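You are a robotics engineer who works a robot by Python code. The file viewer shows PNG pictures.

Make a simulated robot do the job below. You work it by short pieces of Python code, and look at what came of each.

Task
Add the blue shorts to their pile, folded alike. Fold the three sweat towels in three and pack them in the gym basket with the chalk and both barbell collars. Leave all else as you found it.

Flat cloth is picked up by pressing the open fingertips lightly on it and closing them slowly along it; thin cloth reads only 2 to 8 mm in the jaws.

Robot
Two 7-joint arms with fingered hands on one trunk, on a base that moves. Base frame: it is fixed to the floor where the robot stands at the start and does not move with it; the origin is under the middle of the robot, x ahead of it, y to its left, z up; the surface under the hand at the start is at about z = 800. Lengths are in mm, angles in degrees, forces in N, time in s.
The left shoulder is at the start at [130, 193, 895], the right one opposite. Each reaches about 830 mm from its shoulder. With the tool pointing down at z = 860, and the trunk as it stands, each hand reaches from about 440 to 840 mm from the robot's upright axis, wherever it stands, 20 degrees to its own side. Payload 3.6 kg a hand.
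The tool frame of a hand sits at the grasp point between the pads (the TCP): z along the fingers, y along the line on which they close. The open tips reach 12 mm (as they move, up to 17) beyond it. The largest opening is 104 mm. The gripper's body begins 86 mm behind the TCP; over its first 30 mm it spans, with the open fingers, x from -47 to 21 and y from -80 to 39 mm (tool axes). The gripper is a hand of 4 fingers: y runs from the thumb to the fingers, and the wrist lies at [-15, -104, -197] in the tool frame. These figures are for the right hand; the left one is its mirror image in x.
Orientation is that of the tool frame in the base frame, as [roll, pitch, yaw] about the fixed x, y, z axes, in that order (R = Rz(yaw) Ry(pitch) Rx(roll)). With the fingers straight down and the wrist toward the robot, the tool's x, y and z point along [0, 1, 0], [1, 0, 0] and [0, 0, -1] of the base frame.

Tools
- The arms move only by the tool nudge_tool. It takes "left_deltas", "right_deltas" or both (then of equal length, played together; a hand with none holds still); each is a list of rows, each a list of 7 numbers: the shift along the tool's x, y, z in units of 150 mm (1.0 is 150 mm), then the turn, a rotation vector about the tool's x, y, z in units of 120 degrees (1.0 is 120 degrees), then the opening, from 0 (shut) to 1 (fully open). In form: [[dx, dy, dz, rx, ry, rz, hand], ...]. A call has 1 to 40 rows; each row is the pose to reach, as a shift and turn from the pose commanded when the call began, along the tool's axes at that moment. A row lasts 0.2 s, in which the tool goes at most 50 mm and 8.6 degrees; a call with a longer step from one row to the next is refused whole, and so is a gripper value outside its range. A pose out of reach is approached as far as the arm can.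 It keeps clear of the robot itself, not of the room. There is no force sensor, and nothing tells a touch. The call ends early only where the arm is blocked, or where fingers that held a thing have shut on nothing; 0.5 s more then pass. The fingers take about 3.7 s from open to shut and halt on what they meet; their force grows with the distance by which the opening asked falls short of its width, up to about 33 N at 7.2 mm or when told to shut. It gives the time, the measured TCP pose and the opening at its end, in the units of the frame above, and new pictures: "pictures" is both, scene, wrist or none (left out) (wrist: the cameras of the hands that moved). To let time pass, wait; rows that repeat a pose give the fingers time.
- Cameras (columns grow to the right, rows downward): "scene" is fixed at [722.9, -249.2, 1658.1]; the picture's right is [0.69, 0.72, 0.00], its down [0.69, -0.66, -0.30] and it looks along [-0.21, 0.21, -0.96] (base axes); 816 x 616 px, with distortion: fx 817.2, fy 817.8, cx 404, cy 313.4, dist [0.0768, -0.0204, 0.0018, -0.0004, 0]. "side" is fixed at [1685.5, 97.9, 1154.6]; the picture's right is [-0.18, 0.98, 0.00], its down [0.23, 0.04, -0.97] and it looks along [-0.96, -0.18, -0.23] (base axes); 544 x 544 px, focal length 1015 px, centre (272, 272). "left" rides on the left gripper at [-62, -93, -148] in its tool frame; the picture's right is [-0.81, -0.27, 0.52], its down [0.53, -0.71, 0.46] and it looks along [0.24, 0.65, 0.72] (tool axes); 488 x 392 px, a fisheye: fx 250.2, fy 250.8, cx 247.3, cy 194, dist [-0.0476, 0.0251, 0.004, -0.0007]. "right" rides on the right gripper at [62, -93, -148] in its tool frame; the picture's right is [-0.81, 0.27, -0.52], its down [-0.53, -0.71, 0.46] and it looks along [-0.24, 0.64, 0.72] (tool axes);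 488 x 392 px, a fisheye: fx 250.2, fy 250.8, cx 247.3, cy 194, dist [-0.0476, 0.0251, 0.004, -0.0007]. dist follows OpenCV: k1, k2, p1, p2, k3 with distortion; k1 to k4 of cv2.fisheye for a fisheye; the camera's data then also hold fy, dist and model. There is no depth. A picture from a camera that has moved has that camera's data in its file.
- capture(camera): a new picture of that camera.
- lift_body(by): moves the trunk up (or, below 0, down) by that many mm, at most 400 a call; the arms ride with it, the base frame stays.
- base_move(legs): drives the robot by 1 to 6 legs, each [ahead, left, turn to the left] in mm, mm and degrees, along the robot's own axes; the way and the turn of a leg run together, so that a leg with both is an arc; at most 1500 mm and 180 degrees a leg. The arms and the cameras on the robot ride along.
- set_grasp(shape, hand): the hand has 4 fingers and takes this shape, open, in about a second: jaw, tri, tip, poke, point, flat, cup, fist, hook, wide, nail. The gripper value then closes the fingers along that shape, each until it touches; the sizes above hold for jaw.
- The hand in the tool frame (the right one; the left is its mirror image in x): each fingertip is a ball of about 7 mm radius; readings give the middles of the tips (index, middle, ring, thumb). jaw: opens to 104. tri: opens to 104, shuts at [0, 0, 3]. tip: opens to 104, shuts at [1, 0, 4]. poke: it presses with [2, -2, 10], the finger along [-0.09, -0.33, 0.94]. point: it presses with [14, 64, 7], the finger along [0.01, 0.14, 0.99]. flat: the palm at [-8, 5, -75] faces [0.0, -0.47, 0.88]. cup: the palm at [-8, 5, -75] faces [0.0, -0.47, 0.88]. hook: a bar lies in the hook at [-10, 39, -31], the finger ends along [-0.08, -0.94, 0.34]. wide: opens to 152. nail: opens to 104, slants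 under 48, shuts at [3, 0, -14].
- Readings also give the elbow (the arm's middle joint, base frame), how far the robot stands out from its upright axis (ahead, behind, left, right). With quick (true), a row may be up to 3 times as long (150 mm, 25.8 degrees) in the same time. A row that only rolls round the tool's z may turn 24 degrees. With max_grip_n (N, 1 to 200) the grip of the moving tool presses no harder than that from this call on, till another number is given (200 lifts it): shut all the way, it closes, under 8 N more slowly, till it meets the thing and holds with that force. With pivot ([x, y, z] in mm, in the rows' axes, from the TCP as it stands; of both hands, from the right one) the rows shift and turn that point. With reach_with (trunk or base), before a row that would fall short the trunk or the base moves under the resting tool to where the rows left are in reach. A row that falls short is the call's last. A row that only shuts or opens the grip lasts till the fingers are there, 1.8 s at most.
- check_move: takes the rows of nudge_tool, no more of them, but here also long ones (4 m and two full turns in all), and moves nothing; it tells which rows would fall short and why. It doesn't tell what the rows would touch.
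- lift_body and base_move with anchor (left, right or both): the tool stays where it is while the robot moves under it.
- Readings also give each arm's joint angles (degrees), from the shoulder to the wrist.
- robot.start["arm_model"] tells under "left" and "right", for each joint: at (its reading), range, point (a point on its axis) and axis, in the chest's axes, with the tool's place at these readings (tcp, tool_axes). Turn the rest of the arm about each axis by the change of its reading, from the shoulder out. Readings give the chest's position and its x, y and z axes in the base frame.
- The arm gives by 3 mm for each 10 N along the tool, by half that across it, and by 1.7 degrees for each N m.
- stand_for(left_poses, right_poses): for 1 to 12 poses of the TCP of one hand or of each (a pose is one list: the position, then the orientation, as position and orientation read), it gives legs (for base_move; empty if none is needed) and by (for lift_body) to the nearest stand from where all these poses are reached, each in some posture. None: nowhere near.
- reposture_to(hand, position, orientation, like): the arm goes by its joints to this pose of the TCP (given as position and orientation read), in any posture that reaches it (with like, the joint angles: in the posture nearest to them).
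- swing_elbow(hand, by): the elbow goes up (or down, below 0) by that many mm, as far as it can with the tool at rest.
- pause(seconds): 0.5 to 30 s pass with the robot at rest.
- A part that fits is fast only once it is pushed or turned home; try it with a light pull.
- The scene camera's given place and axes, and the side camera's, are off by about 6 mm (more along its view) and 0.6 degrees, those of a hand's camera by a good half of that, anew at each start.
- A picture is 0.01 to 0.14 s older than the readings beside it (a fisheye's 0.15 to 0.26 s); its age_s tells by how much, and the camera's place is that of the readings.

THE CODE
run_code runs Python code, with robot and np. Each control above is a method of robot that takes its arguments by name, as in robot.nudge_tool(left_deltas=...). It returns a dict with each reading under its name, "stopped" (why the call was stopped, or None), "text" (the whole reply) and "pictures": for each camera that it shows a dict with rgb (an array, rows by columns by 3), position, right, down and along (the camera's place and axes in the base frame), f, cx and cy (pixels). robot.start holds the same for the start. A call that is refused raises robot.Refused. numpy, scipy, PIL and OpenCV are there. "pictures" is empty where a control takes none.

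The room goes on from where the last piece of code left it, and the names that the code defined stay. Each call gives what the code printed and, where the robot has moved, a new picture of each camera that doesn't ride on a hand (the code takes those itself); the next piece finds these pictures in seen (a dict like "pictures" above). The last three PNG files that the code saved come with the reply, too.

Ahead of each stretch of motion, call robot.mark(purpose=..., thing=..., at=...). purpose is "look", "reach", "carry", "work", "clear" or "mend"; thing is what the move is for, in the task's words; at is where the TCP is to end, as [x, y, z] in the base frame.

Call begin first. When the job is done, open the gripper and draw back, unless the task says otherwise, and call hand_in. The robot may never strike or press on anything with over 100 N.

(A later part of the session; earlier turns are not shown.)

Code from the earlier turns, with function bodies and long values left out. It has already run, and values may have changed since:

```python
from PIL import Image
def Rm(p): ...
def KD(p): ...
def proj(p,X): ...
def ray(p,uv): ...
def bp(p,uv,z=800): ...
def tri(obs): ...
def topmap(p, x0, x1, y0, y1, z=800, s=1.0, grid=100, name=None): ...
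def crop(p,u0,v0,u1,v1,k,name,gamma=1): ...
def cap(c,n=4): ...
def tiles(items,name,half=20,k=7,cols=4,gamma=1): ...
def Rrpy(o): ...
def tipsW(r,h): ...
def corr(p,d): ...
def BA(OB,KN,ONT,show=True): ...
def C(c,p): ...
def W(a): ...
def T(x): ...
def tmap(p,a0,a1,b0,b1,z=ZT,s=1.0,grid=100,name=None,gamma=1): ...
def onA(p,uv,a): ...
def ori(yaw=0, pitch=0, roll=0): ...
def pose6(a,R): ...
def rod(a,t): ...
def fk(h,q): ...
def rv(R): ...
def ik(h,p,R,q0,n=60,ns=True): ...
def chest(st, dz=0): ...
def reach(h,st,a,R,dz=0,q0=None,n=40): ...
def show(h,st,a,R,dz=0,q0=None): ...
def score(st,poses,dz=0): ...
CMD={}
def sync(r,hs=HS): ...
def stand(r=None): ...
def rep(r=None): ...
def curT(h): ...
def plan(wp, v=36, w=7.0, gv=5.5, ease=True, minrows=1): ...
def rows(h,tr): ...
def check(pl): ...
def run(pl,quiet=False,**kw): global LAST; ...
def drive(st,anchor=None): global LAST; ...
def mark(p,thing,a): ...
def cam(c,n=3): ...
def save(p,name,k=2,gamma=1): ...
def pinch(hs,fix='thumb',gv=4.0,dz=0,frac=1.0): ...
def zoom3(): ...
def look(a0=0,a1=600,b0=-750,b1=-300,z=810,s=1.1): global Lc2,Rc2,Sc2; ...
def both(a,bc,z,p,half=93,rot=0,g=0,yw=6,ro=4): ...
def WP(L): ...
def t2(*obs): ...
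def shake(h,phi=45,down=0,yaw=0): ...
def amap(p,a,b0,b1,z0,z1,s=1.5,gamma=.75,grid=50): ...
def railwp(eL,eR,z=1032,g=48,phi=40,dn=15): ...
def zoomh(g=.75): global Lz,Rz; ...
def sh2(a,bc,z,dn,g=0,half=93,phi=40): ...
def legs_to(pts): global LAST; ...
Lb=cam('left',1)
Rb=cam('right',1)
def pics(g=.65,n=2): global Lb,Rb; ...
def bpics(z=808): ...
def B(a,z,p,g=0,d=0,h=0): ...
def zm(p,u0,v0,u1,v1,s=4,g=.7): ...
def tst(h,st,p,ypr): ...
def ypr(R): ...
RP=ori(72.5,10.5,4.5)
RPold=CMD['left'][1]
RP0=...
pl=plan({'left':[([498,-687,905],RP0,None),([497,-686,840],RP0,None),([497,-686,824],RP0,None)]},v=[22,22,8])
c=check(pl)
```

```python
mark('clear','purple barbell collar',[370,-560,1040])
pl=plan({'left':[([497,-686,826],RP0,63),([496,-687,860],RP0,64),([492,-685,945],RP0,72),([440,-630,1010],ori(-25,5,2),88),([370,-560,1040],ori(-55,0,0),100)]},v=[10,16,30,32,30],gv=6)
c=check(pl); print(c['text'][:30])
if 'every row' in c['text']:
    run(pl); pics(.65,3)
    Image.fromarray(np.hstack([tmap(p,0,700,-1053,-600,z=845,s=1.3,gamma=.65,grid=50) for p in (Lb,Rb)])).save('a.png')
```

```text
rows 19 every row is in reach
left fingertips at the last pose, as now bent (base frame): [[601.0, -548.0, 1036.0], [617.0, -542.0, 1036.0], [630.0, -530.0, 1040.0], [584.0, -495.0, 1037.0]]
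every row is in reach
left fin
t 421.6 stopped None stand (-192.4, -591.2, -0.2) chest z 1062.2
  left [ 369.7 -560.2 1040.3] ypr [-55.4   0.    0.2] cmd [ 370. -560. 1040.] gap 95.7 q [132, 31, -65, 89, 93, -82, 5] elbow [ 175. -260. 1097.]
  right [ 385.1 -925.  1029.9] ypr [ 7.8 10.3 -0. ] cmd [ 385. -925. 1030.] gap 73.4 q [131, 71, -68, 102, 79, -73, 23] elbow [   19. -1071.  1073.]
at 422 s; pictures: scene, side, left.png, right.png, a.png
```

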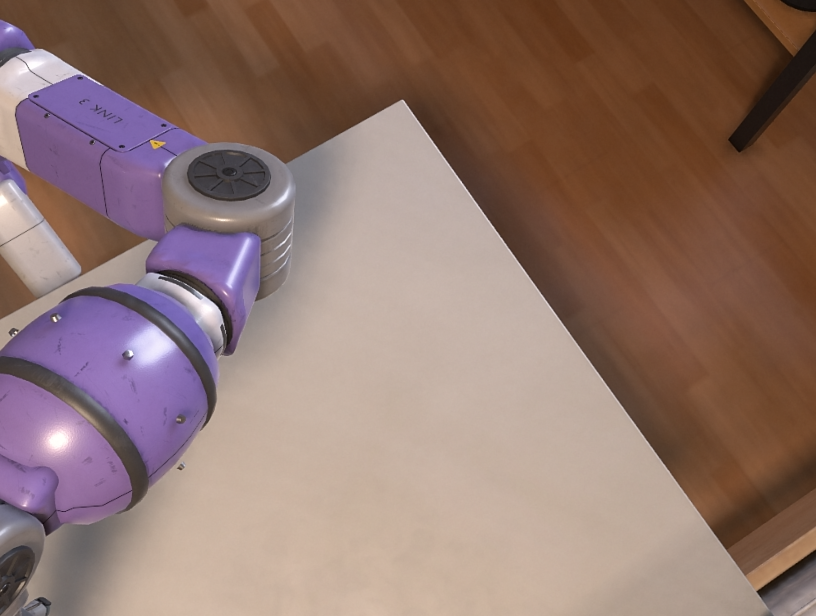

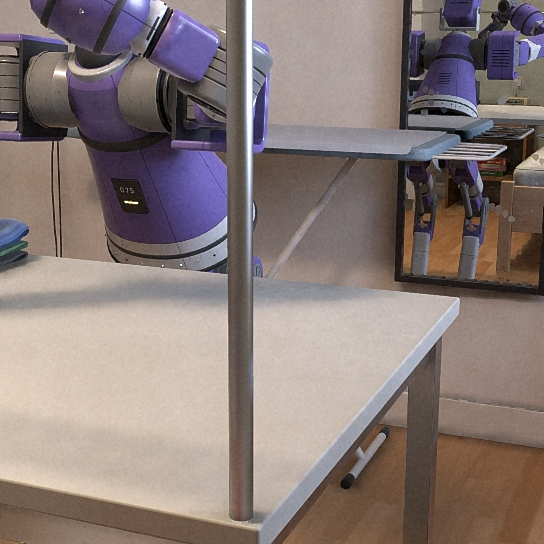

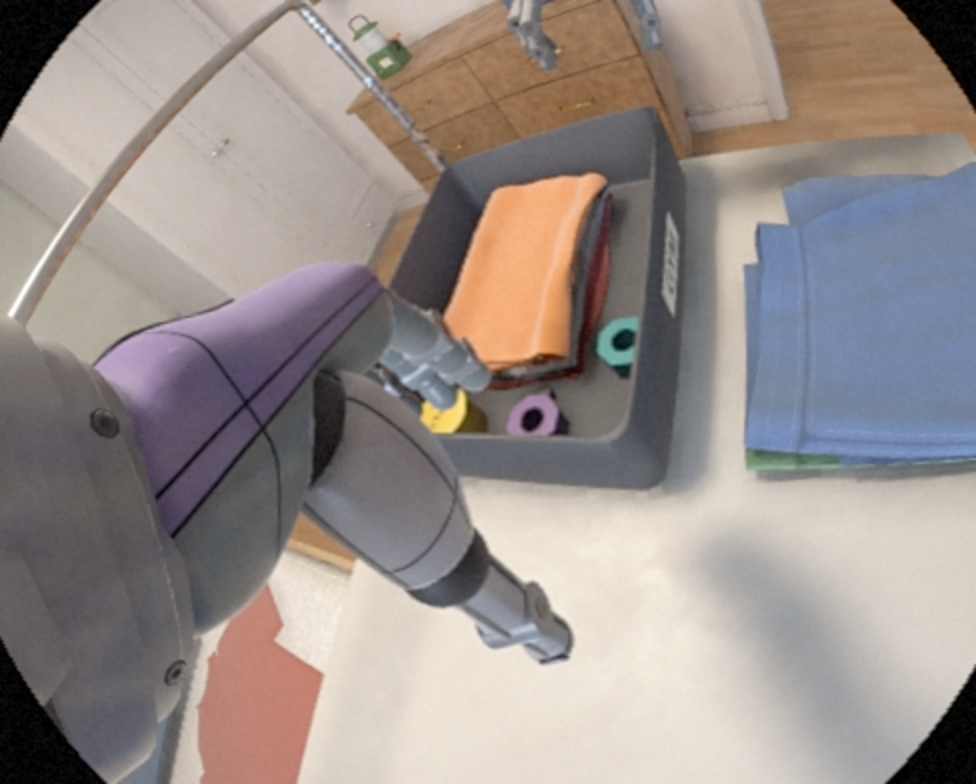

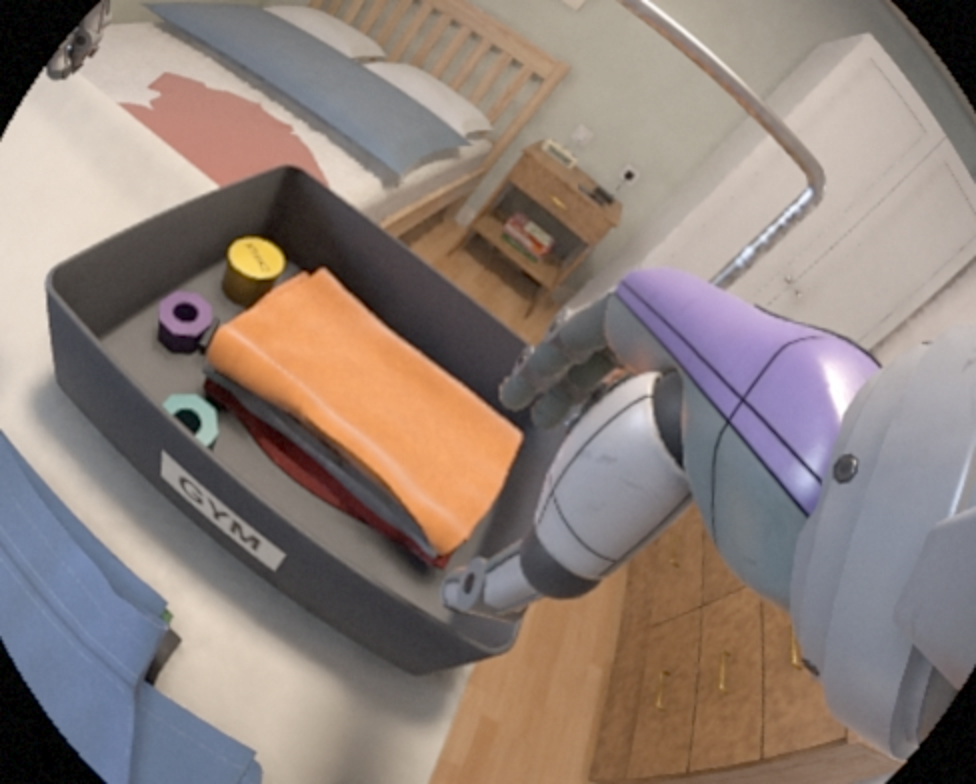

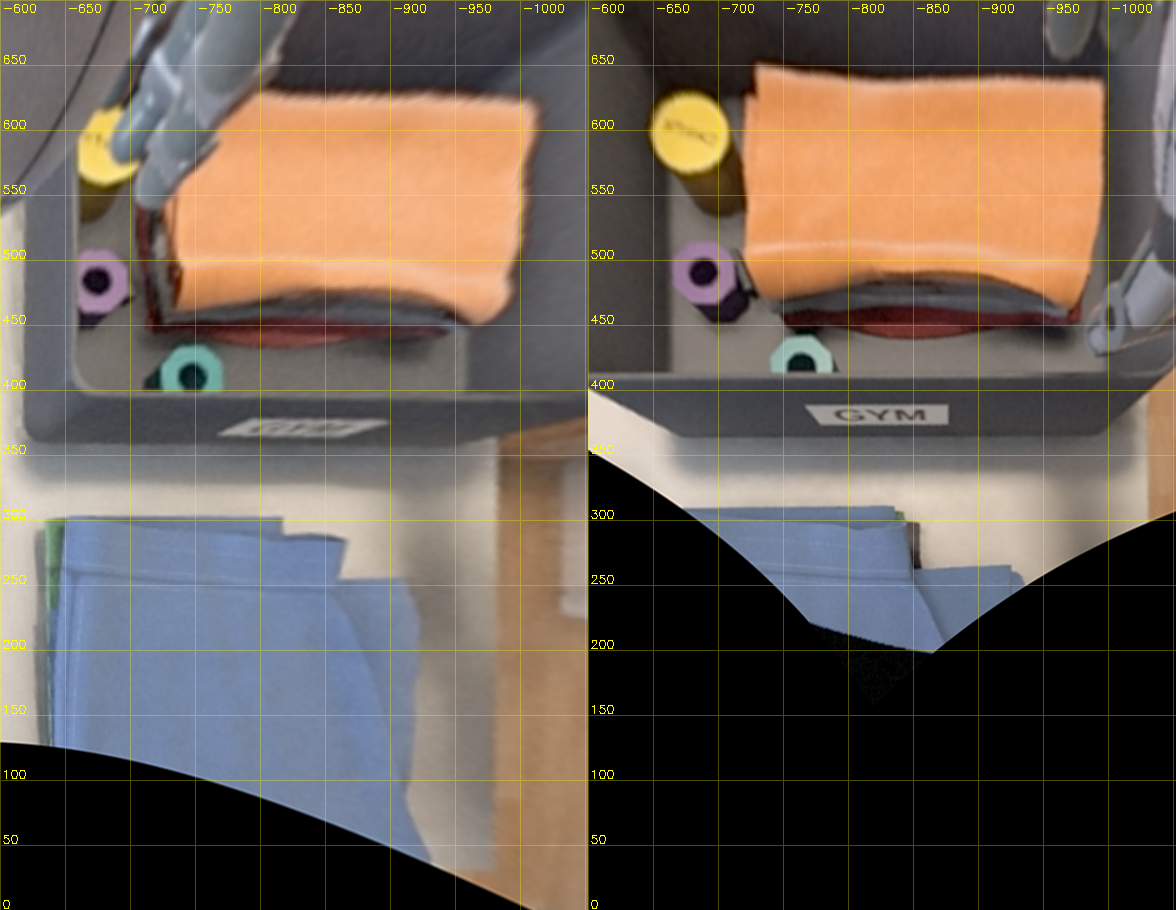

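```python
mark('clear','gym basket',[185,-925,1030])
drive((-392,-591,0)); pics(.65,3)
Image.fromarray(np.hstack([tmap(p,0,700,-1053,-600,z=845,s=1.2,gamma=.65,grid=50) for p in (Lb,Rb)])).save('a.png')
```

```text
t 423.6 stopped None stand (-393.2, -592.9, 0.1) chest z 1062.2
  left [ 170.8 -557.5 1040.4] ypr [-55.   -0.1   0.2] cmd [ 170.8 -557.5 1040.4] gap 95.8 q [132, 31, -65, 89, 93, -82, 5] elbow [ -24. -259. 1097.]
  right [ 187.7 -922.  1030.3] ypr [ 8.1 10.3  0. ] cmd [ 187.7 -922.  1030.3] gap 73.4 q [131, 71, -68, 102, 79, -73, 23] elbow [ -178. -1069.  1073.]
at 424 s; pictures: scene, side, left.png, right.png, a.png
```

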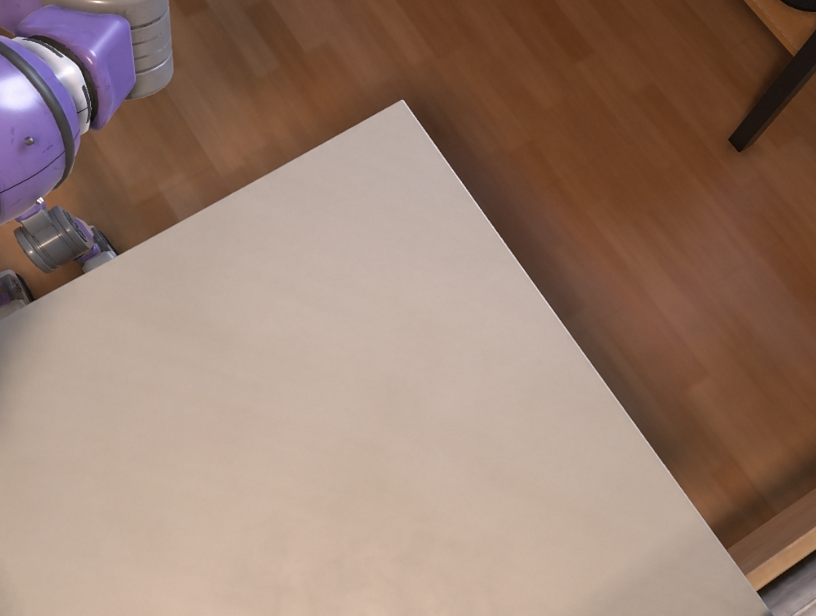

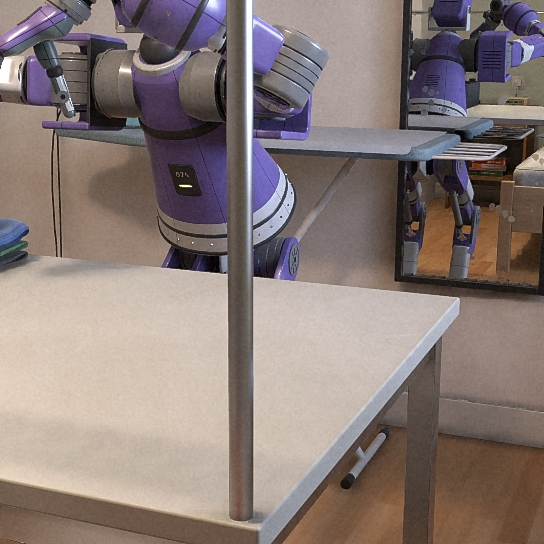

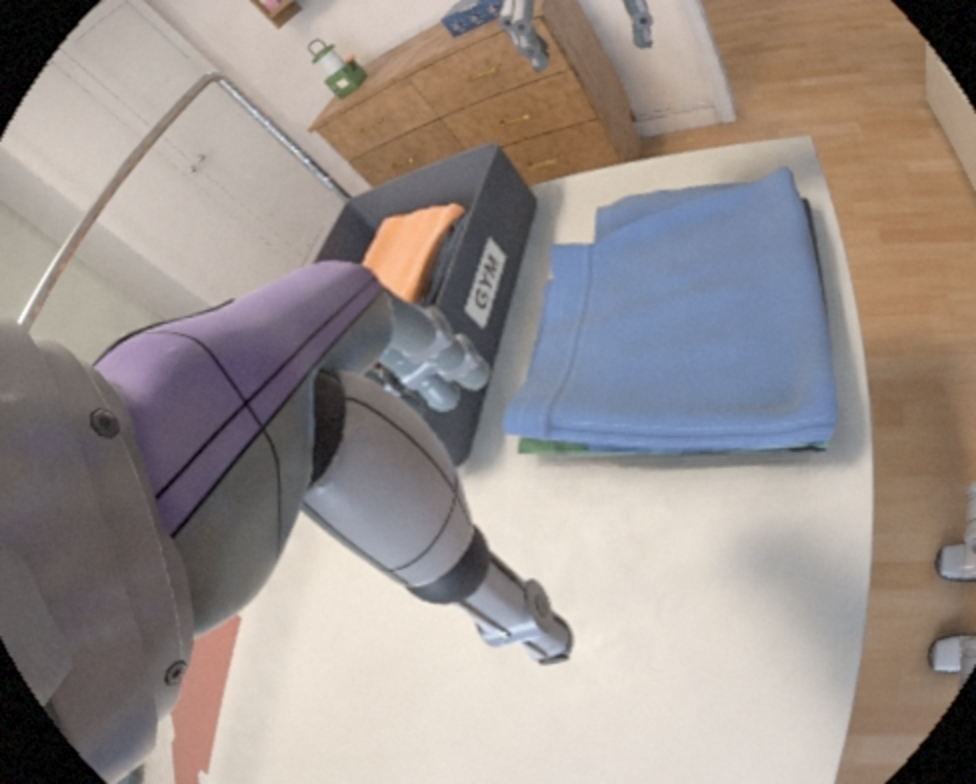

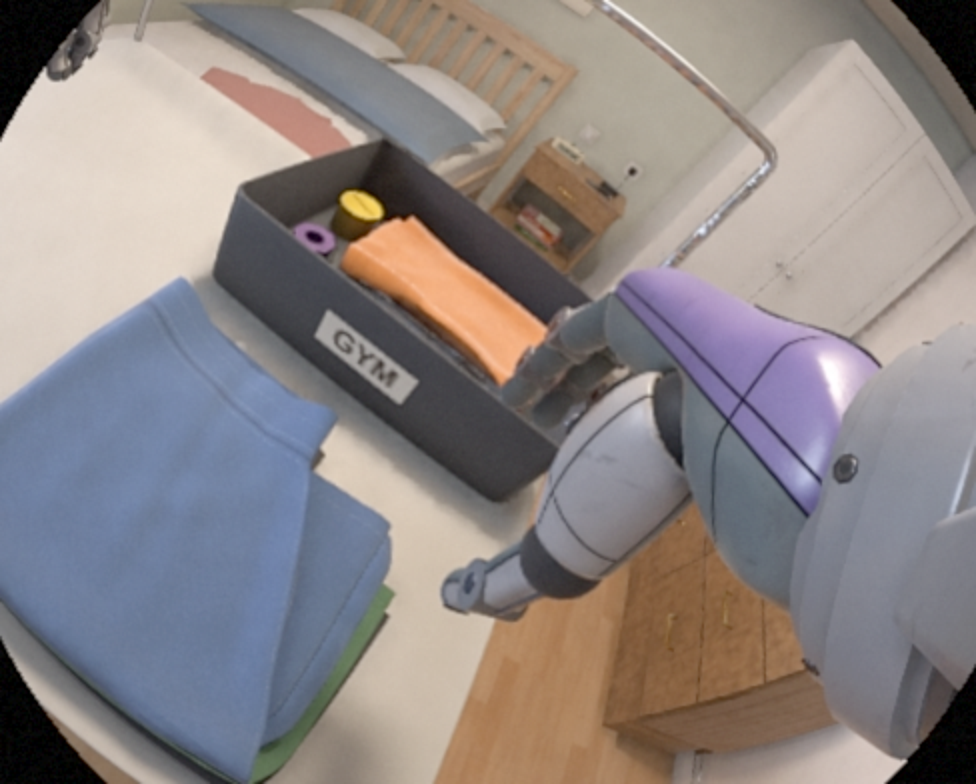

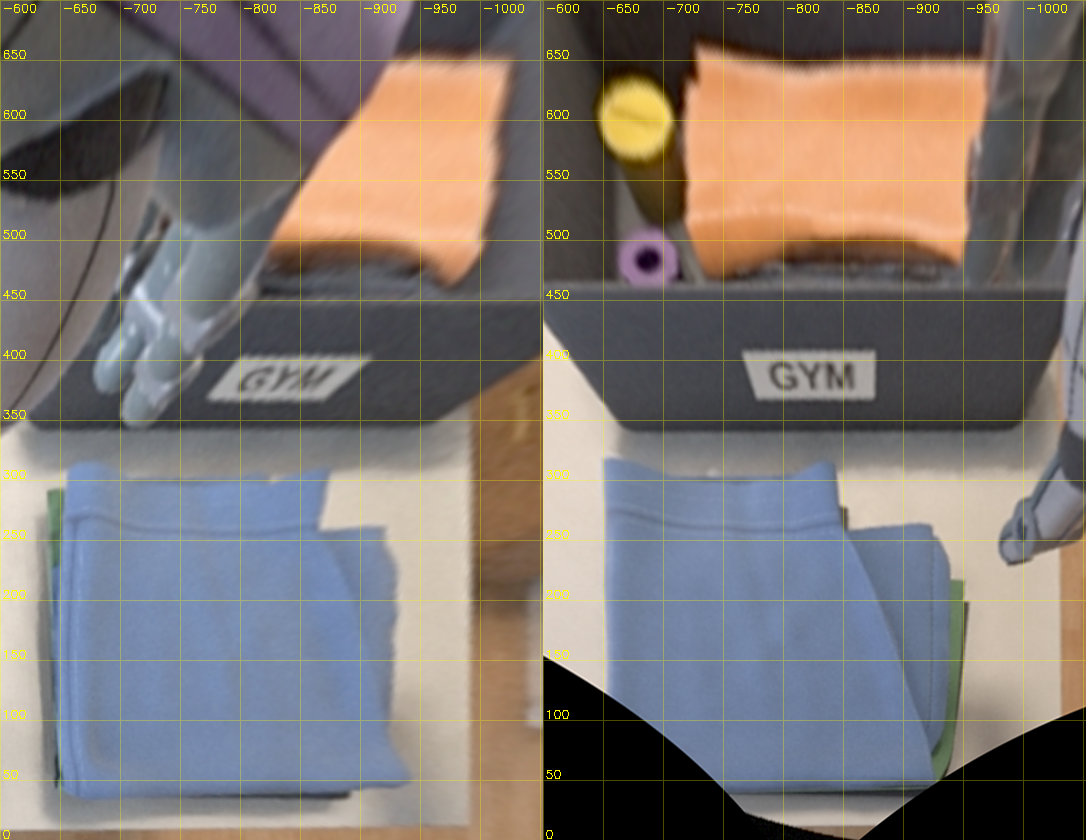

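Request:
hand_in()

```text
Handed in.
```

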